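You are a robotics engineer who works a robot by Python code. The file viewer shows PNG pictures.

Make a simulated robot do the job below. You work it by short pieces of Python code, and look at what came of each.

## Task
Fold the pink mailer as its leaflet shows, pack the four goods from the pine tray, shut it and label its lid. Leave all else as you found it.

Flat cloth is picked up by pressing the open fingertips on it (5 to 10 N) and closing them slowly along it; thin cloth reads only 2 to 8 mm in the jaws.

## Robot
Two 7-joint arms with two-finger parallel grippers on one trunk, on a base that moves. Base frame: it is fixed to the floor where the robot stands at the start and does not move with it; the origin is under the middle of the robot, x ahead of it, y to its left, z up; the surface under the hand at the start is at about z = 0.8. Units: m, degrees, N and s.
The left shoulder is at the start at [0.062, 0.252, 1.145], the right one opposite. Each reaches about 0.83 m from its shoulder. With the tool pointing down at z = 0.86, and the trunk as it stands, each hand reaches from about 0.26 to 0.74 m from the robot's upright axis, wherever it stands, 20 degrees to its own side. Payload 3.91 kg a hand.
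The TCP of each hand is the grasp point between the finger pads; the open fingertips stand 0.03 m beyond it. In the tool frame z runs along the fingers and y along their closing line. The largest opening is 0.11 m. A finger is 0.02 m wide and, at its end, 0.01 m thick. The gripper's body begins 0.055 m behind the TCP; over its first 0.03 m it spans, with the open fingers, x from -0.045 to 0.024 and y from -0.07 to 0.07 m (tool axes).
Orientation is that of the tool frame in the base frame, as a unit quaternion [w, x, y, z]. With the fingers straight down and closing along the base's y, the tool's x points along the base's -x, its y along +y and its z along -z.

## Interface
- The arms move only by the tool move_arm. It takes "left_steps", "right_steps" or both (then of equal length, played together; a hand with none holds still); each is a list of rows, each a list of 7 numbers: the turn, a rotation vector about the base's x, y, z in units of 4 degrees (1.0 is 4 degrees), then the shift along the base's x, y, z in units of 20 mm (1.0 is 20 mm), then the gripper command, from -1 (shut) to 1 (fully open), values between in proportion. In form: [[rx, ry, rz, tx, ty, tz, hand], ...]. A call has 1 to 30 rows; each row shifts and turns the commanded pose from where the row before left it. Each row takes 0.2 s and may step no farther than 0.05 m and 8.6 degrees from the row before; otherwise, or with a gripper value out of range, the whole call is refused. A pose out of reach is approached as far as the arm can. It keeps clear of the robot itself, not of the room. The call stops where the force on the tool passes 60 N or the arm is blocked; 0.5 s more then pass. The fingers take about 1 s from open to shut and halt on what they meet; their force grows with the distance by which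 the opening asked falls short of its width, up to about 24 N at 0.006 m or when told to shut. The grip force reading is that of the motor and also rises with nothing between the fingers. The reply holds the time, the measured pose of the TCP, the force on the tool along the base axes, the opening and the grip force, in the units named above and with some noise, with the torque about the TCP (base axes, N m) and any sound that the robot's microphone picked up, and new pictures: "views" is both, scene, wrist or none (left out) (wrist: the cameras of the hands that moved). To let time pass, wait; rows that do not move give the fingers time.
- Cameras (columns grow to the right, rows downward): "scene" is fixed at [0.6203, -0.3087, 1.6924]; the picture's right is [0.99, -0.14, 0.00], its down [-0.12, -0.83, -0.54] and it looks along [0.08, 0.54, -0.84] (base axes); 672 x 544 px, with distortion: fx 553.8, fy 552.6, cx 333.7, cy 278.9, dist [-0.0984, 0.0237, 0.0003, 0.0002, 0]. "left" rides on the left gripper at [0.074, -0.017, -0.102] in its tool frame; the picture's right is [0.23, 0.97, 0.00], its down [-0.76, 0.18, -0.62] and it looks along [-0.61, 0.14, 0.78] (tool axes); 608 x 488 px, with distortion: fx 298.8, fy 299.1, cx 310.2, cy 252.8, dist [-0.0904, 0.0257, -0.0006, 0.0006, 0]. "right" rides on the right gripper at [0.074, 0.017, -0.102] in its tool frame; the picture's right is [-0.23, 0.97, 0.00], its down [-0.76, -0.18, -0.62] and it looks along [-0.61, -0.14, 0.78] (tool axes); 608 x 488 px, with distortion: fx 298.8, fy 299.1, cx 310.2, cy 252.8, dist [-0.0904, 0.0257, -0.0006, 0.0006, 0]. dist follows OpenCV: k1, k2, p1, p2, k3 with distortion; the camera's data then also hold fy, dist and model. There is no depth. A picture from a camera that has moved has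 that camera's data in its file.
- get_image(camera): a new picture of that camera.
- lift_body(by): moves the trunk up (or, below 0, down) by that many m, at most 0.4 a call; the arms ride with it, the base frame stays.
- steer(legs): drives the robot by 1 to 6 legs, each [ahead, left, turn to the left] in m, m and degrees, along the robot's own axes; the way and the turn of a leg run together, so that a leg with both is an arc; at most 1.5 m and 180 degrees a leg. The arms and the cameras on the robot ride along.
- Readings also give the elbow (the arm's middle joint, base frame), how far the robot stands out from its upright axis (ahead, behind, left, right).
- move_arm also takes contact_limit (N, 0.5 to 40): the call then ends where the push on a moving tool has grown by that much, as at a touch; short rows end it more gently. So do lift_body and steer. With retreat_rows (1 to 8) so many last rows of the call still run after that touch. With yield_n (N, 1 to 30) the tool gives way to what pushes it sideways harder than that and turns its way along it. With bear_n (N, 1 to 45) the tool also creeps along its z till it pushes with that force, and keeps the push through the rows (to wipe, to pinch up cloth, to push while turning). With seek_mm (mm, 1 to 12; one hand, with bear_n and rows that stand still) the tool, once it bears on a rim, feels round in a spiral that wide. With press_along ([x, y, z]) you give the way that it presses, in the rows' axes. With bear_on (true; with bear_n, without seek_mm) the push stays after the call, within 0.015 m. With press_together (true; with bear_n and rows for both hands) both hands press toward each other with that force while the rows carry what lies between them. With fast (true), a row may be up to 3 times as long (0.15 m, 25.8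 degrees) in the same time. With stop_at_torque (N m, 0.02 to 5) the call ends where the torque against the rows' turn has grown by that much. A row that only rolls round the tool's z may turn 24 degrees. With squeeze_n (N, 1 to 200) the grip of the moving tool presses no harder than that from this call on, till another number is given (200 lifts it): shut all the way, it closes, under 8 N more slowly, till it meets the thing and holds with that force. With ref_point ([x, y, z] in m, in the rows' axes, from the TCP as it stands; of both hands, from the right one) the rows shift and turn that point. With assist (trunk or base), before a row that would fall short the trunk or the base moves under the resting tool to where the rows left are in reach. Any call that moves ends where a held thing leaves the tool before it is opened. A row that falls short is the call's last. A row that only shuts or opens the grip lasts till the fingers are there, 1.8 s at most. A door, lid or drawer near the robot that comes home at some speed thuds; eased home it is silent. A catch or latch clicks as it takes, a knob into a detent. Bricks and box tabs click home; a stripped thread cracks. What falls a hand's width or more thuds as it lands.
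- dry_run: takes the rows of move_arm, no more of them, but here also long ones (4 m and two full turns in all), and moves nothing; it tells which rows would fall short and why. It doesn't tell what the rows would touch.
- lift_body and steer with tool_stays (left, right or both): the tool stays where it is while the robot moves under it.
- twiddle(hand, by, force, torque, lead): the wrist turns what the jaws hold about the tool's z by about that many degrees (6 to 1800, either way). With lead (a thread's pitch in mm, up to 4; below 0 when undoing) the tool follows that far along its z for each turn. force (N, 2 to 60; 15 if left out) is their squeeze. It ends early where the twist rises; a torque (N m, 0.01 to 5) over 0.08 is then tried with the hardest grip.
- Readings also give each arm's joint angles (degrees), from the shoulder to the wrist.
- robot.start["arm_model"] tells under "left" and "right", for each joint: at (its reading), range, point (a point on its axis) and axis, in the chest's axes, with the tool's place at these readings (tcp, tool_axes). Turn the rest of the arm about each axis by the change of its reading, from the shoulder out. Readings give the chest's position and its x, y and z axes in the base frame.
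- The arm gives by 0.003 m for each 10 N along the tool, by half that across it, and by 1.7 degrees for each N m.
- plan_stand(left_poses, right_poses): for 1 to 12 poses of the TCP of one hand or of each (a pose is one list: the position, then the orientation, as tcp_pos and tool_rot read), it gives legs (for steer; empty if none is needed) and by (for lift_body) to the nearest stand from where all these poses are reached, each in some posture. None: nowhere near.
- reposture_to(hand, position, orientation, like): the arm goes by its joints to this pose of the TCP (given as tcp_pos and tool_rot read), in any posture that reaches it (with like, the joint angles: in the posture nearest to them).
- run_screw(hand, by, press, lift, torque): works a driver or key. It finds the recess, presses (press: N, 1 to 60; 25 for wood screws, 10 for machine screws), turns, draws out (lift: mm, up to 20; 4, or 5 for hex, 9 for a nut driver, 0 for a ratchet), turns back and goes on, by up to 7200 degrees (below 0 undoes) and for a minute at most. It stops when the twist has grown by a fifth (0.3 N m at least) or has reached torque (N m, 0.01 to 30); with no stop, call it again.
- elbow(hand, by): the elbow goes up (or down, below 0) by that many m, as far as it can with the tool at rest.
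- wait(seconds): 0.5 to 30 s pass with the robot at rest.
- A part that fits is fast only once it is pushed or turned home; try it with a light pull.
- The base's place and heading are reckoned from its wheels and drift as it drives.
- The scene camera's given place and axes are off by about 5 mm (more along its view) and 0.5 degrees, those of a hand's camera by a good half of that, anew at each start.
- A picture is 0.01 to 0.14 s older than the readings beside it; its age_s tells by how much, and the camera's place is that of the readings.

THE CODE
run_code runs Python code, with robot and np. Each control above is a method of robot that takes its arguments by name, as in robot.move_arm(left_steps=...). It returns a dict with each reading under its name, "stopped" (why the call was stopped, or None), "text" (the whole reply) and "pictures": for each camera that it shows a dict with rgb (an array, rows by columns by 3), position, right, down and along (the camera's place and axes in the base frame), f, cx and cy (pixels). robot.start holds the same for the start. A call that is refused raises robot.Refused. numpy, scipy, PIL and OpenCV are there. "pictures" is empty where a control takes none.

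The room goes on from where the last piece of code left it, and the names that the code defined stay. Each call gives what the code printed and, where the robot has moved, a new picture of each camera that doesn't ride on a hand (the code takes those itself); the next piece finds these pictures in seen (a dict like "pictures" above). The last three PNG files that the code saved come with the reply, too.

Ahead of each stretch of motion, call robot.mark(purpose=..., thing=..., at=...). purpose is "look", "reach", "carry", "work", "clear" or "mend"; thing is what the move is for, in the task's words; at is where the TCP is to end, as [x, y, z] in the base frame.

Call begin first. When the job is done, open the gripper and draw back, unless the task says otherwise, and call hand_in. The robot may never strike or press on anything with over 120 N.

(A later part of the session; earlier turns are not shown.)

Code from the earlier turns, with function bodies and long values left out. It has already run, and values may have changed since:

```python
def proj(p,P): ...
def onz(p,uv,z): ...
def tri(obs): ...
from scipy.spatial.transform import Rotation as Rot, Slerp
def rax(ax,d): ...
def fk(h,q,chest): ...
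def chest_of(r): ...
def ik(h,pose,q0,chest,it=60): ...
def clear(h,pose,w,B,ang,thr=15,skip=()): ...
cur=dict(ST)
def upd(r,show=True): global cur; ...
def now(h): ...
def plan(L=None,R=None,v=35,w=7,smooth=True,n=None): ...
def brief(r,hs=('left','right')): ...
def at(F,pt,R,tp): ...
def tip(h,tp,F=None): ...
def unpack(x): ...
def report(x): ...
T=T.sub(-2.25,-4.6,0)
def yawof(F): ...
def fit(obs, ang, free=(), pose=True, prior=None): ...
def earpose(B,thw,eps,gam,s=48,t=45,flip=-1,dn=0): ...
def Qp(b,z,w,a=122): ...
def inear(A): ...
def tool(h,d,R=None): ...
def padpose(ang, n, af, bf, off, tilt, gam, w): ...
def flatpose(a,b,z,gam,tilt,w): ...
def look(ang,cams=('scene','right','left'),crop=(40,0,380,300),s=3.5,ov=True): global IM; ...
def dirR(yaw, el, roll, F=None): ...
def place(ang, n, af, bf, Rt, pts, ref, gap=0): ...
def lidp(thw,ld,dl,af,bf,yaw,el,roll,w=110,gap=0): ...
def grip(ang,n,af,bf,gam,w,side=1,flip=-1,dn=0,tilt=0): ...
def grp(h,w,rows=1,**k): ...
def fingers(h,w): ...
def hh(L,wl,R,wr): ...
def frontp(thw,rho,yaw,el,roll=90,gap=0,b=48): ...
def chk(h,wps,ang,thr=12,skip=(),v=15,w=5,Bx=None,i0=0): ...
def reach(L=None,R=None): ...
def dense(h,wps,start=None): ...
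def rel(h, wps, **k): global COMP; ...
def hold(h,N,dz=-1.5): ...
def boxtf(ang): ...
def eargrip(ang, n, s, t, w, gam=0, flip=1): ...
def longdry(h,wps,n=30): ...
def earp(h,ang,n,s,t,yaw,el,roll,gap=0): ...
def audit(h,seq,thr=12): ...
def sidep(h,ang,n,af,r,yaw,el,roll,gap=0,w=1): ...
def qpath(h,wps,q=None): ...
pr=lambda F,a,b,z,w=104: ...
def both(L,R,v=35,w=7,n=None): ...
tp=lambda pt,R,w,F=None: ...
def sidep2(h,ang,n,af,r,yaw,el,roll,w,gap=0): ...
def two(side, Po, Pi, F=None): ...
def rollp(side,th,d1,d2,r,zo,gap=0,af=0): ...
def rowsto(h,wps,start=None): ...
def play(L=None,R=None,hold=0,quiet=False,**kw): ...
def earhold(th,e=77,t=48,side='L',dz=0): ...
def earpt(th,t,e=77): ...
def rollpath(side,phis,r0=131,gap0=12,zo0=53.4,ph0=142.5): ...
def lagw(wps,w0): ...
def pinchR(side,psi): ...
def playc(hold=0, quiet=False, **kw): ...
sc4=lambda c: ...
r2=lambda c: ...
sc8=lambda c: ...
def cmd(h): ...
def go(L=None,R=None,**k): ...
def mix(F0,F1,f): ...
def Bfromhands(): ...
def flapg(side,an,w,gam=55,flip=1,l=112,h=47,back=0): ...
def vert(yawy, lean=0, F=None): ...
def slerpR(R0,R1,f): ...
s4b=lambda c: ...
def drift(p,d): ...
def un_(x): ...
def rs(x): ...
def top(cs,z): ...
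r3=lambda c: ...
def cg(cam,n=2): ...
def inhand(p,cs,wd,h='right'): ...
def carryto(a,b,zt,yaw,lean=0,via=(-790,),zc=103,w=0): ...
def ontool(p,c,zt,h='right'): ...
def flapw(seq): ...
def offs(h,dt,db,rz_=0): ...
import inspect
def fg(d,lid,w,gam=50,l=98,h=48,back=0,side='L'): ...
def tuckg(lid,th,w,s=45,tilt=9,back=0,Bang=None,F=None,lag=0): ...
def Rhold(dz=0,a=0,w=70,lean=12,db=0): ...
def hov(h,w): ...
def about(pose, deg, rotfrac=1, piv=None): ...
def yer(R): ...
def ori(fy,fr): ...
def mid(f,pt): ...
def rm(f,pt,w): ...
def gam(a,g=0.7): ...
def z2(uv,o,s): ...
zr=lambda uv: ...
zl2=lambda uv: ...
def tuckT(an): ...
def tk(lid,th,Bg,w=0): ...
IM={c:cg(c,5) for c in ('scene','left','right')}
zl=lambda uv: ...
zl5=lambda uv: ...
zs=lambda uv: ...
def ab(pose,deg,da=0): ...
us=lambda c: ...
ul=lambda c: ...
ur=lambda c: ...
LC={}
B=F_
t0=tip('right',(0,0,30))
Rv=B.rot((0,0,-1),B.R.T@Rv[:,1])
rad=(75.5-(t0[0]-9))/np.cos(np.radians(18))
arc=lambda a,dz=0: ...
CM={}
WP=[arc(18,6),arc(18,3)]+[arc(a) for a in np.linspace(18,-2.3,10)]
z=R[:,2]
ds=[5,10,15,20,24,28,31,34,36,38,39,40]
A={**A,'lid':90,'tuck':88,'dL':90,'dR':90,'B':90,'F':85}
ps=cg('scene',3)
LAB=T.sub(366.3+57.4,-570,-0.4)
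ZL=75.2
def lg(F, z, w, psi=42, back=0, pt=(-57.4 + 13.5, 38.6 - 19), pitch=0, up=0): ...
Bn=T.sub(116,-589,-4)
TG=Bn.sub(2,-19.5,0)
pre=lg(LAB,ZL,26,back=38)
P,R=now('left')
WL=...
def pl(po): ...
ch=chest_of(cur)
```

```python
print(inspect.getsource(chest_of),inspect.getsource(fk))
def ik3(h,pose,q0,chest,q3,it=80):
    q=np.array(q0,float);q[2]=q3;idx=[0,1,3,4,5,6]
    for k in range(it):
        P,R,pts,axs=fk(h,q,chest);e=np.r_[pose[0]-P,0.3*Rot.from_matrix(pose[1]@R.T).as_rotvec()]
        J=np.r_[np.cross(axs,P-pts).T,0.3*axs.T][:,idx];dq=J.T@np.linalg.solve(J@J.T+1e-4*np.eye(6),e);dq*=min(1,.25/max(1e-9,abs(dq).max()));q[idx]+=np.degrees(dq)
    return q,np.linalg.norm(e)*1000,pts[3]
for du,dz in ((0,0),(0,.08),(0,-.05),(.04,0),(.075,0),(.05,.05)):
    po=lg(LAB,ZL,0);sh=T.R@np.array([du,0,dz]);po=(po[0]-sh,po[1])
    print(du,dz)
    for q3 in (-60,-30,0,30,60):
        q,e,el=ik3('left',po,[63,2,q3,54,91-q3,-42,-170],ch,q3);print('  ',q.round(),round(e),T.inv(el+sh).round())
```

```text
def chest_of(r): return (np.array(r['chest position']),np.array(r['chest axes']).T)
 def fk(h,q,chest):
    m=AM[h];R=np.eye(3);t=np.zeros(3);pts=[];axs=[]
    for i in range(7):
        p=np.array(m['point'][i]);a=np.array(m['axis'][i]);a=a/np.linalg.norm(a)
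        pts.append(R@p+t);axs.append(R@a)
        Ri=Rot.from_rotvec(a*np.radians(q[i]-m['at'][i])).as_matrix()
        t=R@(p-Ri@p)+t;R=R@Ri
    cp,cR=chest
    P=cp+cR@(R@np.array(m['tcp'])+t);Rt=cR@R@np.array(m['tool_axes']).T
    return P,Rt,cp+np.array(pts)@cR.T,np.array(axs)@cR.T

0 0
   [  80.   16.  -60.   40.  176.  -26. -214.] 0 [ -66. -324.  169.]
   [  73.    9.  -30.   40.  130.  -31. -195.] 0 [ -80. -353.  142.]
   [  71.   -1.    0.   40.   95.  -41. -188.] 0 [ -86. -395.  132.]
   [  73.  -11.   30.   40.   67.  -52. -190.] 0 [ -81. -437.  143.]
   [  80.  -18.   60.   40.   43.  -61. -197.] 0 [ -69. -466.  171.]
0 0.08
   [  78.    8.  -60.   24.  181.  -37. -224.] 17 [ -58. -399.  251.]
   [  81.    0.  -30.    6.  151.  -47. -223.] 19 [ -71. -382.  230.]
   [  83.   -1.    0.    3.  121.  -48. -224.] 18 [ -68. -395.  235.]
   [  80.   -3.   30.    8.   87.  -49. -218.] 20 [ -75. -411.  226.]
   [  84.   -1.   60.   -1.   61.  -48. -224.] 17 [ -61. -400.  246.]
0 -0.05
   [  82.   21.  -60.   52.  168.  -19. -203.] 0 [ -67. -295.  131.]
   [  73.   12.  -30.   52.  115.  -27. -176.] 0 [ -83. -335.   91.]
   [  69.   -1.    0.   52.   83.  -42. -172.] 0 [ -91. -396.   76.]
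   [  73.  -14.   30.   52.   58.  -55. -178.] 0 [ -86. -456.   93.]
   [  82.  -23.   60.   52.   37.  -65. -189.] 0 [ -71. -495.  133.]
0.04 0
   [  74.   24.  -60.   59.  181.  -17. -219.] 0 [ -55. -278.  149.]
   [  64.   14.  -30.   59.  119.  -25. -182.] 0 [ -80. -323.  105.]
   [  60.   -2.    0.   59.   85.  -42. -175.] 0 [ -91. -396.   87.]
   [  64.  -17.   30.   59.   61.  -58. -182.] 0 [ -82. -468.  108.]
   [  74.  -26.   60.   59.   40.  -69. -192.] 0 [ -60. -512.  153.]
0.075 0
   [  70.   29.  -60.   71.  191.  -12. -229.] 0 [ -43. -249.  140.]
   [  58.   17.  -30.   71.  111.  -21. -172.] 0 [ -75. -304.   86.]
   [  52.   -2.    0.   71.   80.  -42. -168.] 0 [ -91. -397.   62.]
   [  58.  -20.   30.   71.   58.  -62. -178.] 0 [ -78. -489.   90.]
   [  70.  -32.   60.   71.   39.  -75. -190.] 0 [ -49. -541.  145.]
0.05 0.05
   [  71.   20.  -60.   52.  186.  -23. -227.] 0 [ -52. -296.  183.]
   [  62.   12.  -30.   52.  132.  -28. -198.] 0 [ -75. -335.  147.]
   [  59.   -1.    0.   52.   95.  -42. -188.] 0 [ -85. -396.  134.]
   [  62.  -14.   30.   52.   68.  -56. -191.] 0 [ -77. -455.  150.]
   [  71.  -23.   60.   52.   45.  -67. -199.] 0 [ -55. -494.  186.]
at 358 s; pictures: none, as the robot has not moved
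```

```python
TG=B.sub(2,-19.5,0)
def lg(F,z,w,psi=20,back=0,d=15,pitch=22,flip=1,db=0):
    p=np.radians(psi);Rp=rax((0,1,0),pitch);zt=Rp@np.array([np.cos(p),-np.sin(p),0]);R=F.rot(zt,Rp@np.array([0,0,flip*1.]))
    P,R=at(F,(-57.4+d,db,z),R,(0,0,30+back));return (P,R,w)
def armclear(h,q,Bx=None):
    P,R,pts,axs=fk(h,q,ch);seg=np.linspace(pts[3],pts[5],12);t=T.inv(seg);pb=(Bx or B).inv(seg)
    dbox=np.linalg.norm(np.maximum(0,np.abs(pb-[0,0,40])-[83,120,41]),axis=1).min()
    dt=np.linalg.norm(np.c_[np.maximum(0,-t[:,0]),np.maximum(0,t[:,2])],axis=1).min();return round(dbox),round(dt)
P,R=now('left')
for psi in (0,20,30):
  for flip in (1,):
    print('psi',psi,'flip',flip,[clear('left',lg(LAB,ZL+3,22,psi,back=bk,flip=flip)[:2],22,B,A,22) for bk in (0,24)])
    pre=lg(LAB,ZL+3,22,psi,back=24,flip=flip)
    WL=[(P+(pre[0]-P)*f+B.R@np.array([0,db,dz])/1000,slerpR(R,pre[1],fr),20) for f,fr,db,dz in ((.1,.12,20,15),(.3,.38,50,35),(.55,.68,70,45),(.8,.92,50,30))]+[pre]
    q=cur['left_joint angles']
    for po in WL+[lg(LAB,ZL+3,0,psi,flip=flip),lg(LAB.sub(-30,0,0),140,0,psi,flip=flip),lg(LAB.sub(-170,-5,-2),160,0,psi,flip=flip),lg(TG,135,0,psi,flip=flip),lg(TG,97,0,psi,pitch=8,flip=flip)]:
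        q,e=ik('left',po,q,ch,60);print('  ',B.inv(po[0]+po[1][:,2]*.03).round(),q.round().astype(int),round(e),armclear('left',q))
```

```text
psi 0 flip 1 [{}, {'body:B': 13, 'body:lid': 13}]
   [-46. 153. 119.] [ 44  42  -6  94 114 -83 -67] 0 (260, 167)
   [ 21. 154. 129.] [ 51  45 -13 102  90 -70 -64] 0 (251, 207)
   [104. 140. 133.] [ 61  40 -27 106  50 -62 -52] 0 (199, 203)
   [183.  84. 118.] [ 66  23 -40  95   7 -60 -44] 0 (107, 159)
   [244.   1.  87.] [ 73   6 -47  70 -14 -53 -35] 0 (71, 145)
   [266.   3.  78.] [ 76   4 -49  62 -14 -48 -32] 0 (73, 152)
   [236.   1. 140.] [ 77   8 -49  78  -9 -60 -37] 0 (102, 166)
   [ 97. -15. 160.] [ 65  16 -51 113 -12 -81 -38] 0 (135, 160)
   [-40. -20. 135.] [ 48  20 -56 136 -24 -89 -40] 0 (209, 209)
   [-40. -20.  97.] [ 39  25 -61 128 -47 -70 -25] 0 (181, 192)
psi 20 flip 1 [{}, {'body:B': 13, 'body:lid': 13}]
   [-47. 155. 120.] [ 44  41  -6  92 115 -85 -70] 0 (260, 161)
   [ 20. 157. 131.] [ 51  42 -10  96  98 -73 -74] 0 (256, 191)
   [103. 144. 135.] [ 57  38 -19  99  71 -59 -75] 0 (214, 190)
   [183.  90. 118.] [ 62  25 -29  92  37 -46 -72] 0 (125, 154)
   [245.   9.  87.] [ 68  10 -34  73  17 -35 -69] 0 (61, 132)
   [266.   3.  78.] [ 72   8 -36  64  18 -31 -69] 0 (62, 139)
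   [236.   1. 140.] [ 70  11 -35  80  17 -44 -65] 0 (92, 152)
   [ 97. -15. 160.] [ 56  19 -35 115  10 -61 -58] 0 (132, 166)
   [-40. -20. 135.] [ 37  26 -37 139   1 -65 -54] 0 (199, 225)
   [-40. -20.  97.] [ 24  26 -36 131 -19 -37 -51] 0 (168, 176)
psi 30 flip 1 [{'wrist:B': 17, 'wrist:lid': 17, 'wrist:dL': 18, 'wrist:eBL': 21, 'wrist:oL': 19, 'wrist:tL': 18, 'wrist:iL': 18}, {'body:B': 17, 'body:lid': 17}]
   [-47. 156. 120.] [ 44  41  -6  91 116 -86 -71] 0 (261, 158)
   [ 20. 158. 132.] [ 51  41  -9  92 102 -76 -79] 0 (257, 183)
   [103. 146. 136.] [ 57  36 -16  93  81 -61 -87] 0 (219, 181)
   [184.  92. 118.] [ 62  26 -25  86  57 -44 -91] 0 (138, 151)
   [246.  13.  86.] [ 69  12 -33  68  45 -31 -93] 0 (68, 135)
   [266.   3.  78.] [ 73  10 -37  59  49 -26 -96] 0 (66, 143)
   [236.   1. 140.] [ 71  14 -34  77  38 -38 -82] 0 (97, 154)
   [ 97. -15. 160.] [ 55  21 -31 113  27 -53 -68] 0 (126, 165)
   [-40. -19. 135.] [ 34  29 -30 137  19 -55 -63] 0 (183, 217)
   [-40. -20.  97.] [ 23  29 -31 129   7 -28 -69] 0 (152, 161)
at 358 s; pictures: none, as the robot has not moved
```

```python
PSI=8;PIT=24
pre=lg(LAB,ZL+12,26,PSI,back=30,pitch=PIT)
P,R=now('left');CM={}
WL=[(P+(pre[0]-P)*f+B.R@np.array([0,db,dz])/1000,slerpR(R,pre[1],fr),w) for f,fr,db,dz,w in ((.1,.12,15,18,14),(.3,.38,35,48,18),(.55,.68,42,66,22),(.8,.93,22,45,26))]+[pre]
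l=np.radians(28);Rp_=B.rot((0,np.sin(l),-np.cos(l)),(-1,0,0));t0=tip('right',(0,0,30))
WR=[tp(t0+[0,0,14],Rv,0),tp((-12,-85,112),slerpR(Rv,Rp_,.3),0),tp((20,-140,128),slerpR(Rv,Rp_,.8),0),tp((35,-165,130),Rp_,0)]
chk('left',WL,A,thr=25);chk('right',WR,A,thr=15,i0=3);both(WL,WR,25,6)
q=cur['left_joint angles']
for po in WL+[lg(LAB,ZL+3,0,PSI,pitch=PIT)]:
    q,e=ik('left',po,q,ch,60);print('  ',B.inv(po[0]+po[1][:,2]*.03).round(),q.round().astype(int),round(e),armclear('left',q))
reach(WL,WR);print(len(plan(WL,WR,25,6)[1]['left']))
print(clear('left',lg(LAB,ZL+3,26,PSI,back=22,pitch=PIT)[:2],26,B,A,30))
```

```text
left 33 {'body:B': (25, 32), 'body:lid': (25, 32)}
right 14 {}
hh [166, 164, 161, 161, 164, 169, 175, 181, 187, 192, 196, 201, 205, 199, 195, 186, 180, 173, 167, 159, 150, 143, 135, 130]
   [-47. 149. 123.] [ 44  42  -6  94 114 -84 -67] 0 (257, 168)
   [ 19. 140. 146.] [ 53  44 -13 102  93 -71 -63] 0 (253, 210)
   [101. 113. 162.] [ 64  39 -28 106  56 -63 -54] 0 (213, 210)
   [179.  59. 143.] [ 69  24 -41  97  16 -59 -48] 0 (129, 171)
   [239.   5.  99.] [ 73  11 -46  76  -1 -49 -43] 0 (81, 152)
   [266.   3.  78.] [ 76   8 -48  64  -2 -42 -42] 0 (76, 154)
every row is in reach
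24
{'body:B': 19, 'body:lid': 19}
at 358 s; pictures: scene
```

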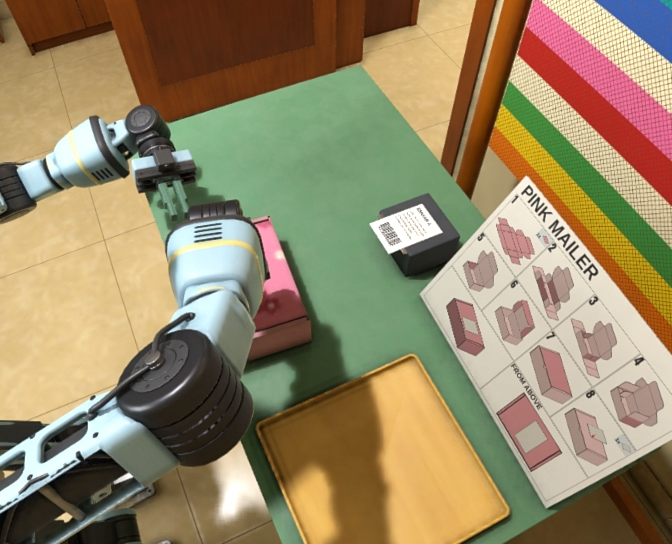

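```python
WL[-1]=(*pre[:2],30)
robot.mark(purpose='reach',thing='label',at=pre[0].tolist())
r=go(L=WL,R=WR,v=25,w=6,hold=1)
ch=chest_of(cur);print(armclear('left',cur['left_joint angles']),T.inv(cur['left_elbow']).round())
look(A,crop=(160,170,480,400),s=3.5)
```

```text
t=363.2 stop=None
 l T[ 327.6 -560.6  110.1] B[211.9   7.3 110.1] F[ 0.2 -1.7  0.1] Tq[ 0.02 -0.    0.  ] w=29.6 g=0.1 q=[ 71   9 -42  76  -2 -49 -47]
 r T[ 133.9 -730.   157. ] B[  34.1 -178.8  157. ] F[ 0.2  0.9 -0.4] Tq[ 0.    0.01 -0.01] w=0.0 g=18.7 q=[ 126   35 -108   96  113  -52  -33]
 left joints allow a turn about the tool's z of: [220.0, -100.0]
 right joints allow a turn about the tool's z of: [230.0, -140.0]
(77, 146) [ -90. -357.  129.]
at 363 s; pictures: scene, scene.png, right.png, left.png
```

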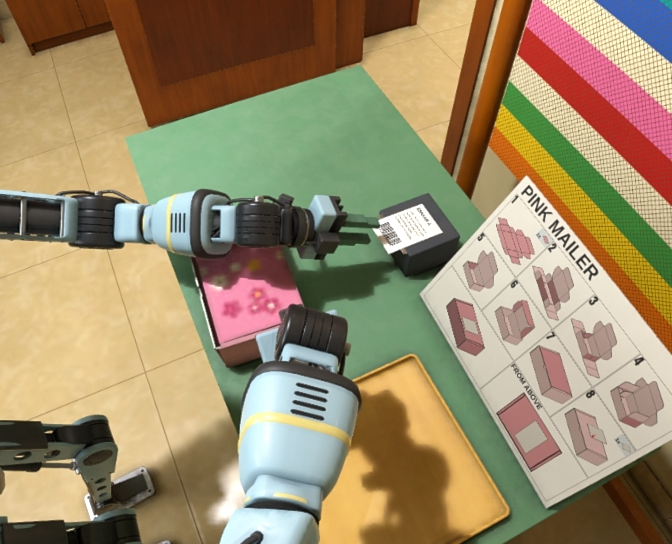

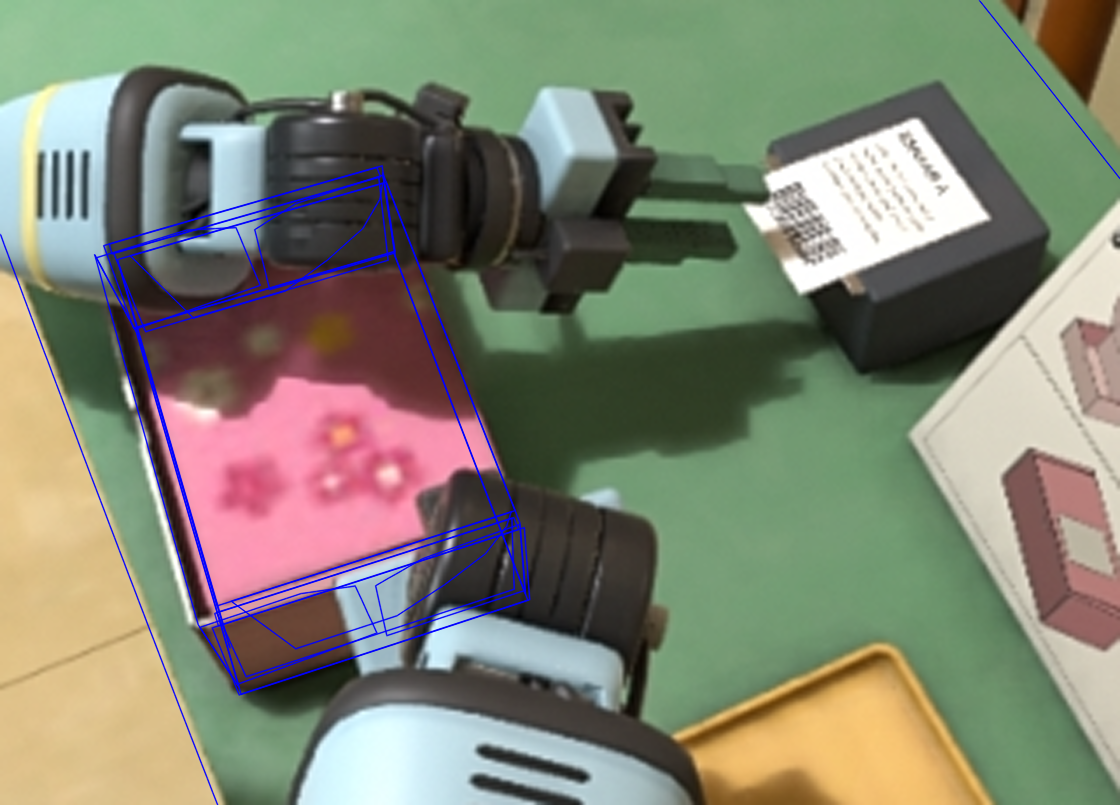

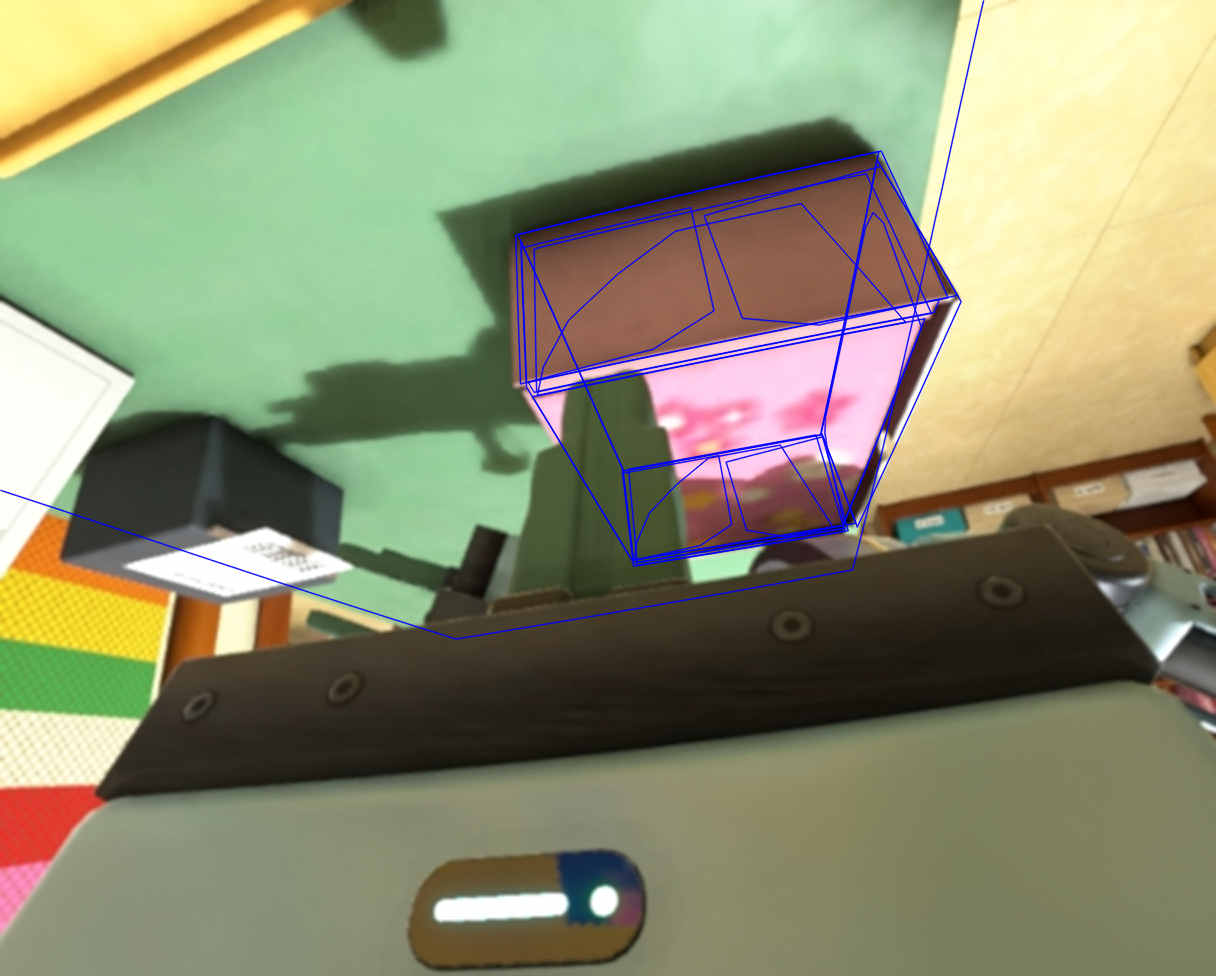

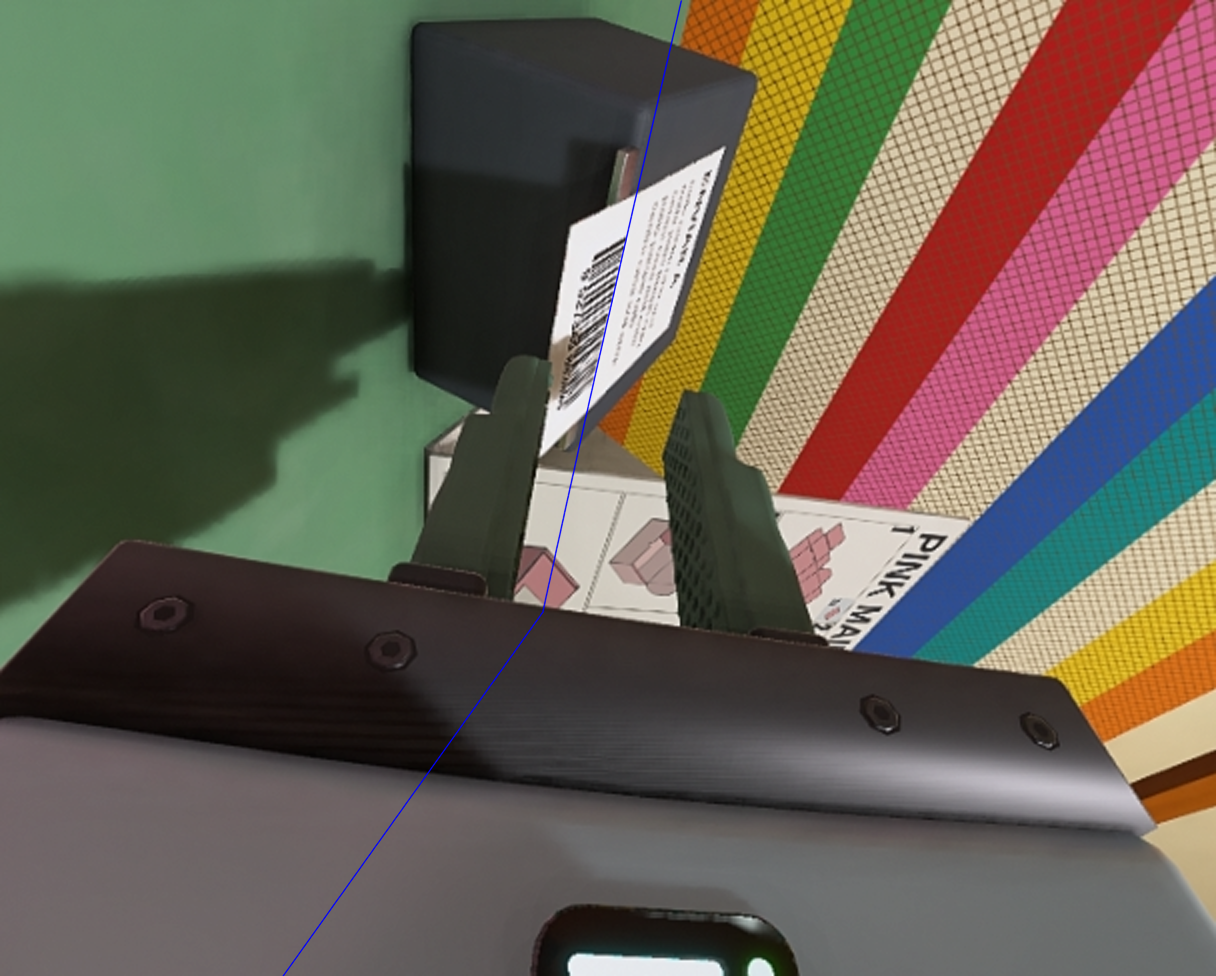

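```python
pL=IM['left'];PL_pre=pL
for n,c,s in (('FL',(569,223),(127,393)),('FR',(540,457),(303,671)),('BL',(725,147),(604,210)),('BR',(669,327),(797,472))):
    print(n,(proj(pL,LC[n])[0]*2+.5-c).round(1))
    X,res=tri([(pL,r2(c)),(ps,us(s))]);print('   ',T.inv(X).round(1),res)
for q3 in (-38,-45,-60,-70):
    q,e,el=ik3('left',lg(LAB,ZL+3,0,PSI,pitch=PIT),cur['left_joint angles'],ch,q3);print(q.round(),T.inv(el).round(),armclear('left',q))
print(T.inv(fk('left',cur['left_joint angles'],ch)[2]).round())
```

```text
FL [-0.2 -2. ]
    [ 366.7 -531.1   75.7] [array([ 1.1, -0.6]), array([-0.1,  0.3])]
FR [-12.3   9. ]
    [ 368.4 -606.9   75.2] [array([-2.8,  1.5]), array([ 0.5, -1. ])]
BL [ 1.5 -3.4]
    [ 481.3 -532.2   77.4] [array([ 1.3, -0.8]), array([0. , 0.5])]
BR [-1.   0.2]
    [ 482.2 -609.1   76.6] [array([ 0.5, -0.2]), array([-0. ,  0.2])]
[ 72.   4. -38.  64.  -4. -42. -50.] [ -84. -385.  134.] (68, 143)
[ 75.   7. -45.  64.  -2. -42. -44.] [ -76. -370.  145.] (74, 151)
[ 82.  12. -60.  64.   1. -42. -31.] [ -59. -346.  173.] (86, 167)
[ 86.  14. -70.  64.   4. -42. -22.] [ -49. -335.  194.] (86, 167)
[[-342. -457.  347.]
 [-342. -387.  347.]
 [-272. -372.  277.]
 [ -90. -356.  129.]
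 [  -1. -406.  131.]
 [ 156. -532.  187.]
 [ 206. -540.  165.]]
at 363 s; pictures: none, as the robot has not moved
```

```python
ZL=75.6
gl=lg(LAB,ZL+3,30,PSI,pitch=PIT)
robot.mark(purpose='reach',thing='label',at=gl[0].tolist())
r=upd(robot.elbow(hand='left',by=0.05),False);brief(r,('left',));print(T.inv(cur['left_elbow']).round())
CM['left']=None
r=go(L=[lg(LAB,ZL+3.5,30,PSI,back=26,pitch=PIT),lg(LAB,ZL+3,30,PSI,back=13,pitch=PIT),(*gl[:2],24)],v=8,hold=1,contact_limit=5)
ch=chest_of(cur);print(armclear('left',cur['left_joint angles']),T.inv(cur['left_elbow']).round(),T.inv(now('left')[0]+now('left')[1][:,2]*.03).round(1))
look(A,cams=('scene','left'),crop=(160,170,480,400),s=3.5,ov=False)
```

```text
t=364.3 stop=None
 l T[ 328.1 -560.5  110.9] B[212.3   7.4 110.9] F[-0.5  0.8 -0.5] Tq[-0.05 -0.02  0.01] w=29.6 g=0.0 q=[ 81  16 -61  75   3 -49 -29]
[ -62. -318.  172.]
t=366.7 stop=None
 l T[ 356.4 -566.4   91.7] B[241.    4.   91.7] F[-0.1  0.4 -0.7] Tq[ 0.01 -0.    0.  ] w=23.7 g=0.0 q=[ 82  12 -62  64   2 -42 -30]
 r T[ 134.  -729.9  157. ] B[  34.1 -178.7  157. ] F[ 0.5 -0.1  0.9] Tq[0.01 0.02 0.01] w=0.0 g=18.1 q=[ 126   35 -109   96  113  -52  -33]
 left joints allow a turn about the tool's z of: [220.0, -150.0]
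(88, 169) [ -60. -342.  180.] [ 383.5 -570.8   79.6]
at 367 s; pictures: scene, scene.png, left.png
```

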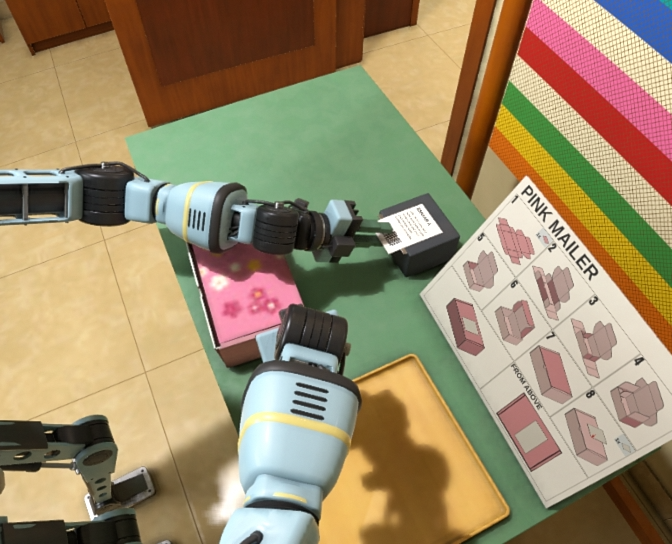

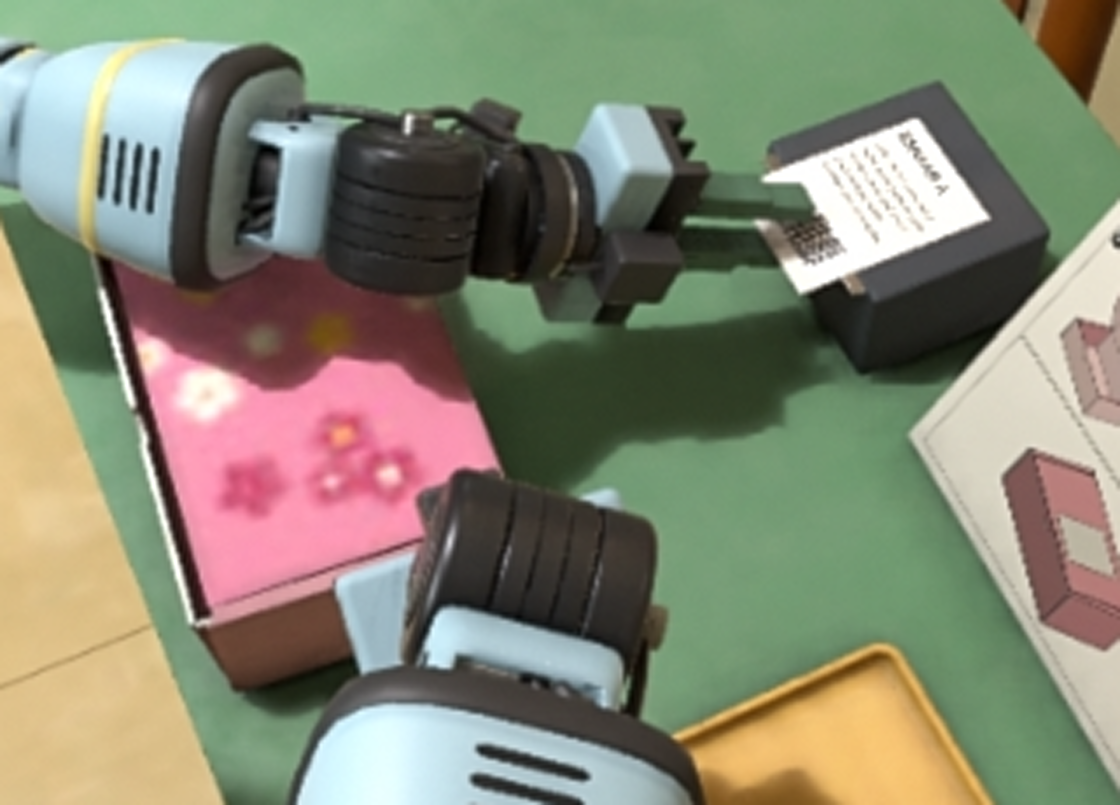

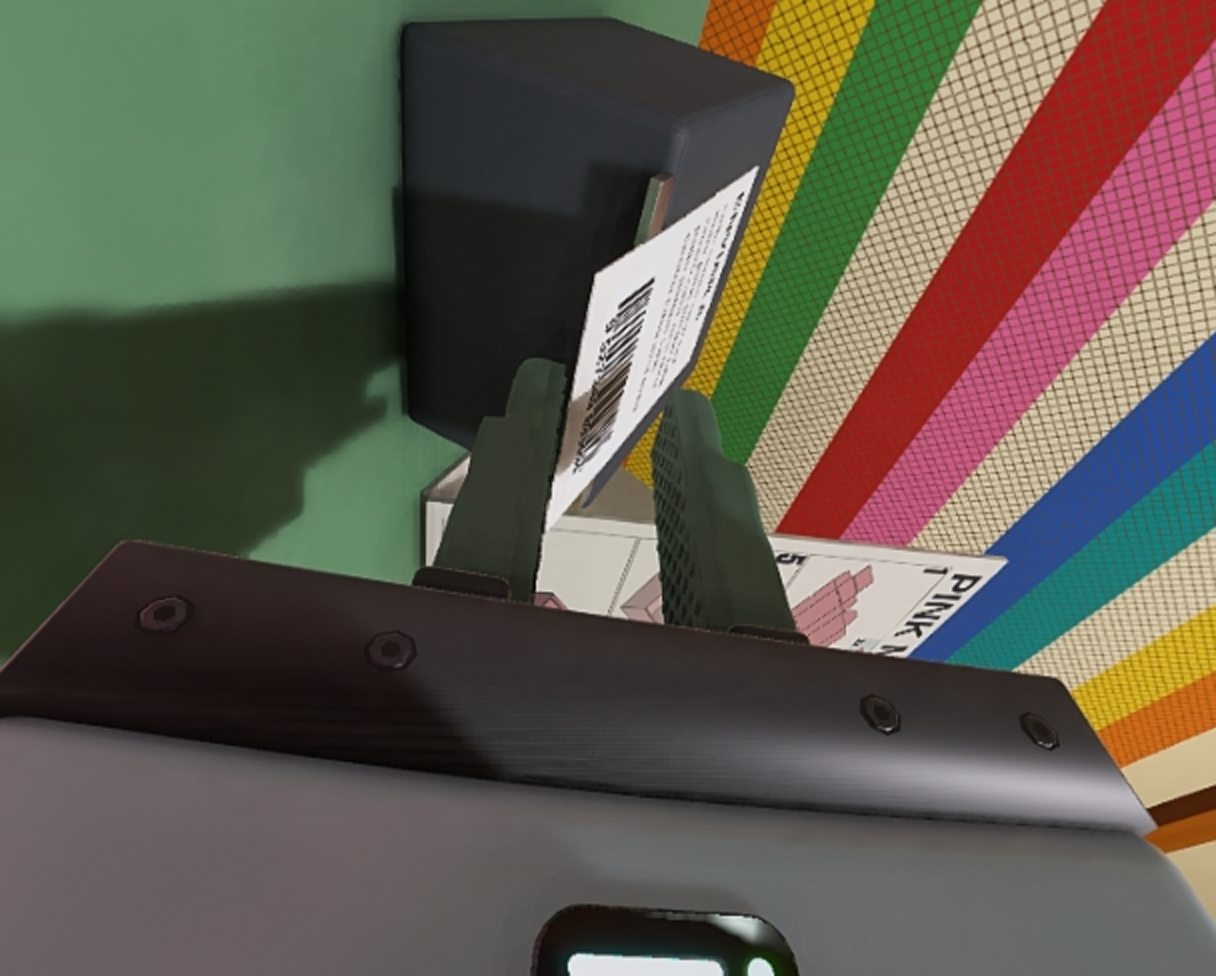

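```python
P,R=now('left');CM['left']=None
robot.mark(purpose='reach',thing='label',at=P.tolist())
r=playc(L=[(P,R,14),(P,R,6),(P,R,0)],hold=2)
look(A,cams=('scene','left','right'),crop=(300,170,480,300),s=6,ov=False)
```

```text
t=368.1 stop=None
 l T[ 356.2 -565.5   96.1] B[240.7   4.9  96.1] F[ 2.5 -0.1  6.4] Tq[ 0.06 -0.37  0.16] w=0.1 g=23.8 q=[ 82  12 -61  64   1 -42 -29]
 r T[ 133.6 -730.   156.8] B[  33.8 -178.8  156.8] F[-0.4  0.8 -0.9] Tq[-0.01 -0.02  0.01] w=0.0 g=18.6 q=[ 126   35 -109   96  113  -52  -33]
 left joints allow a turn about the tool's z of: [220.0, -150.0]
at 368 s; pictures: scene, scene.png, left.png, right.png
```

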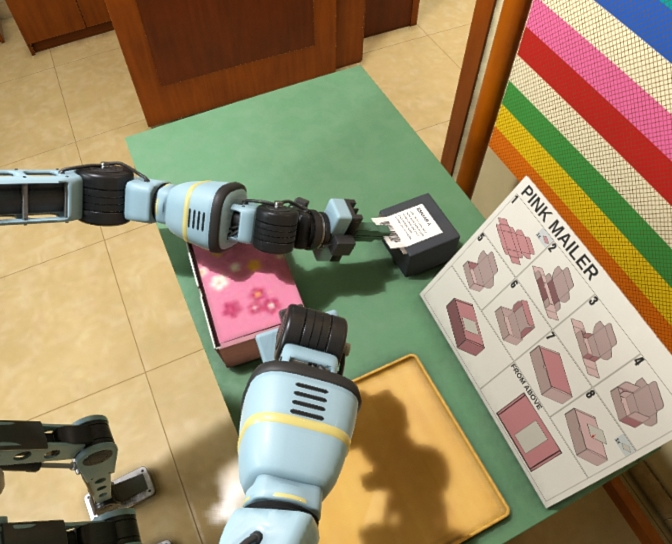

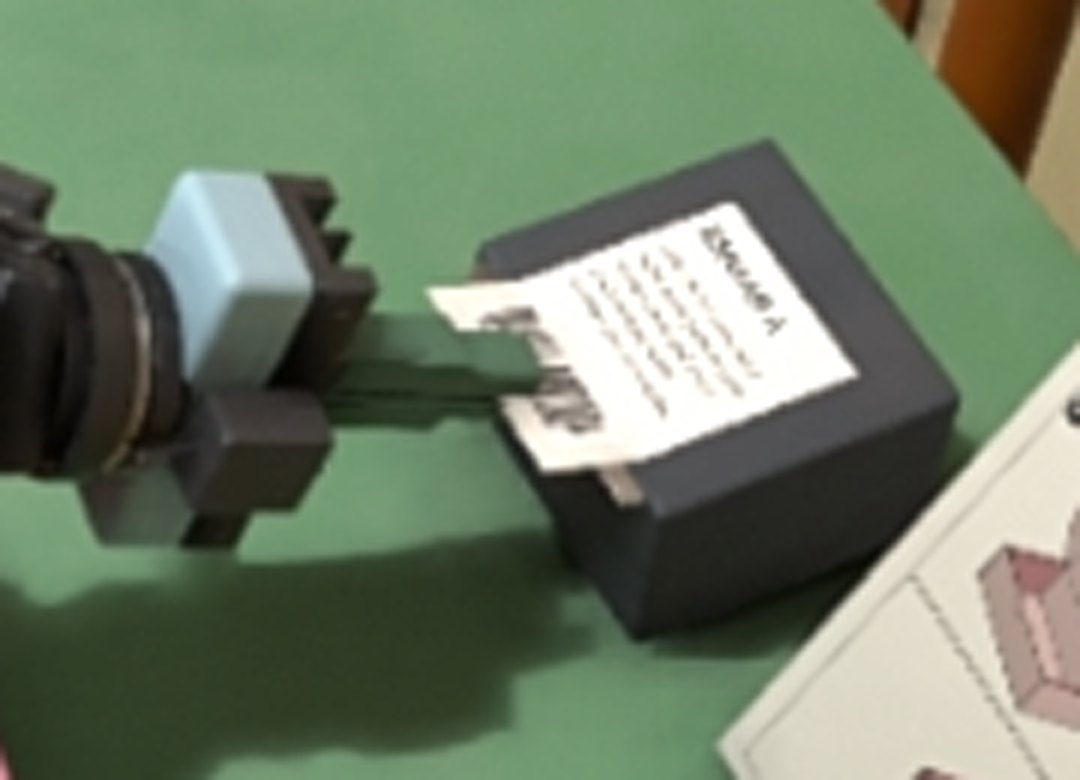

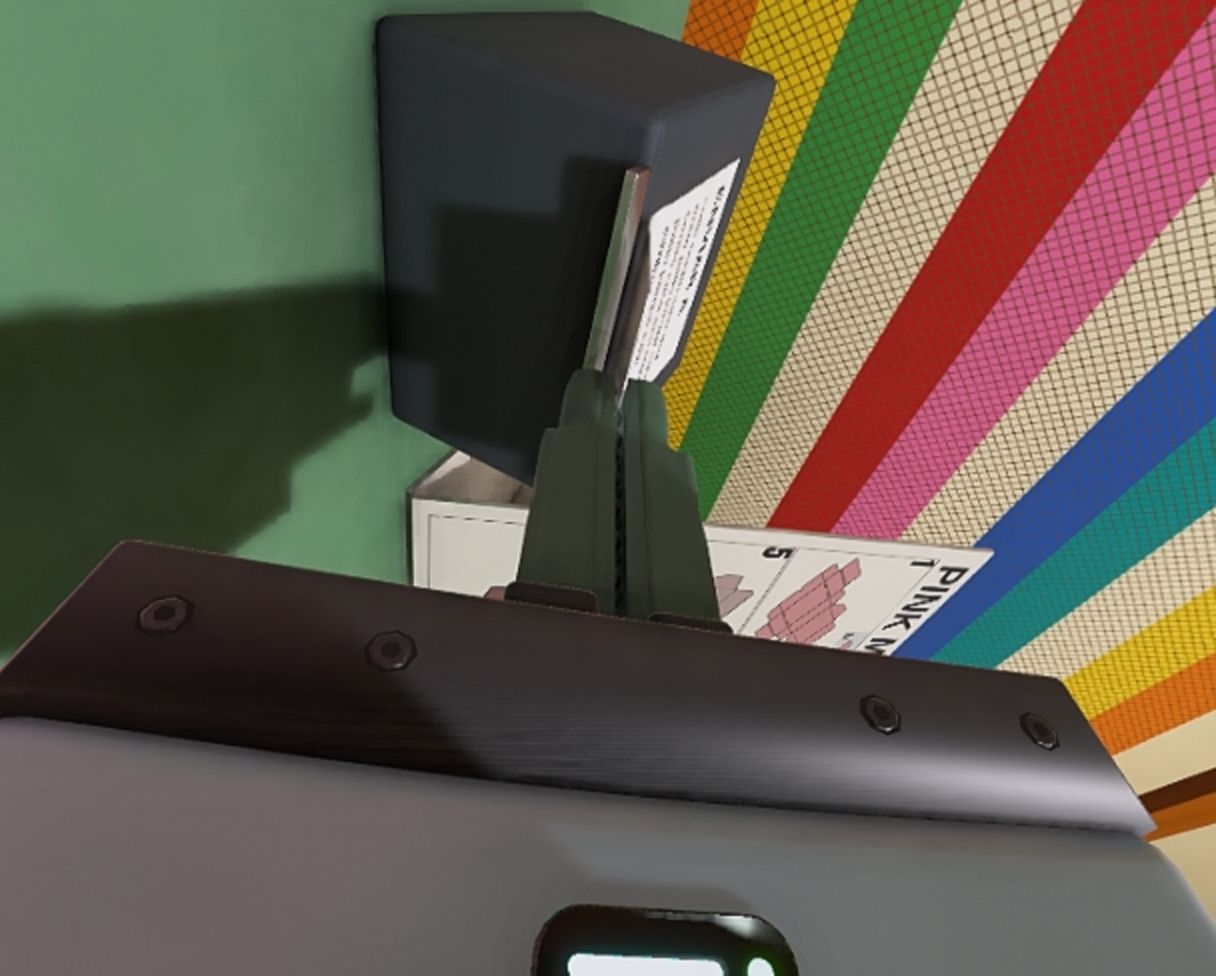

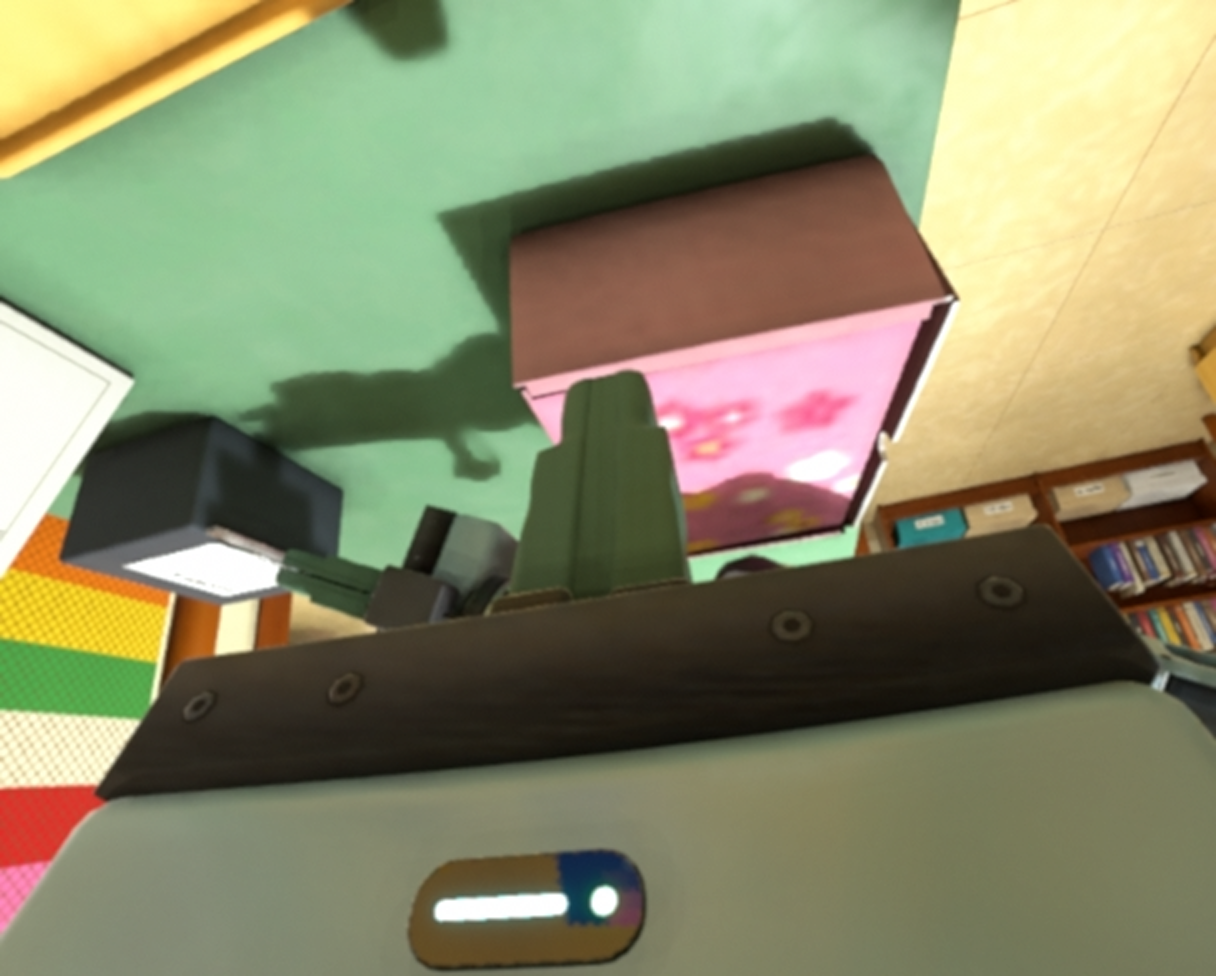

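```python
P,R=now('left');CM['left']=None
dv=LAB.R@np.array([-np.cos(np.radians(40)),0,np.sin(np.radians(40))])
Wp=[(P+dv*s/1000,R,0) for s in (3,6,10,14,19,24,30,36)]
robot.mark(purpose='carry',thing='label, peeled off the dispenser',at=Wp[-1][0].tolist())
r=playc(L=Wp,hold=1,contact_limit=20)
look(A,cams=('scene','left','right'),crop=(280,170,480,300),s=5.5,ov=False)
```

```text
t=370.3 stop=None
 l T[ 327.5 -565.8  114. ] B[212.2   2.1 114. ] F[-0.8  0.2  0. ] Tq[ 0.02  0.01 -0.03] w=0.0 g=24.2 q=[ 82  16 -62  76   3 -50 -29]
 r T[ 134. -730.  157.] B[  34.2 -178.8  157. ] F[ 0.9 -0.7  1.1] Tq[ 0.02  0.03 -0.01] w=0.0 g=18.4 q=[ 126   35 -109   96  113  -52  -33]
 left joints allow a turn about the tool's z of: [220.0, -150.0]
at 370 s; pictures: scene, scene.png, left.png, right.png
```

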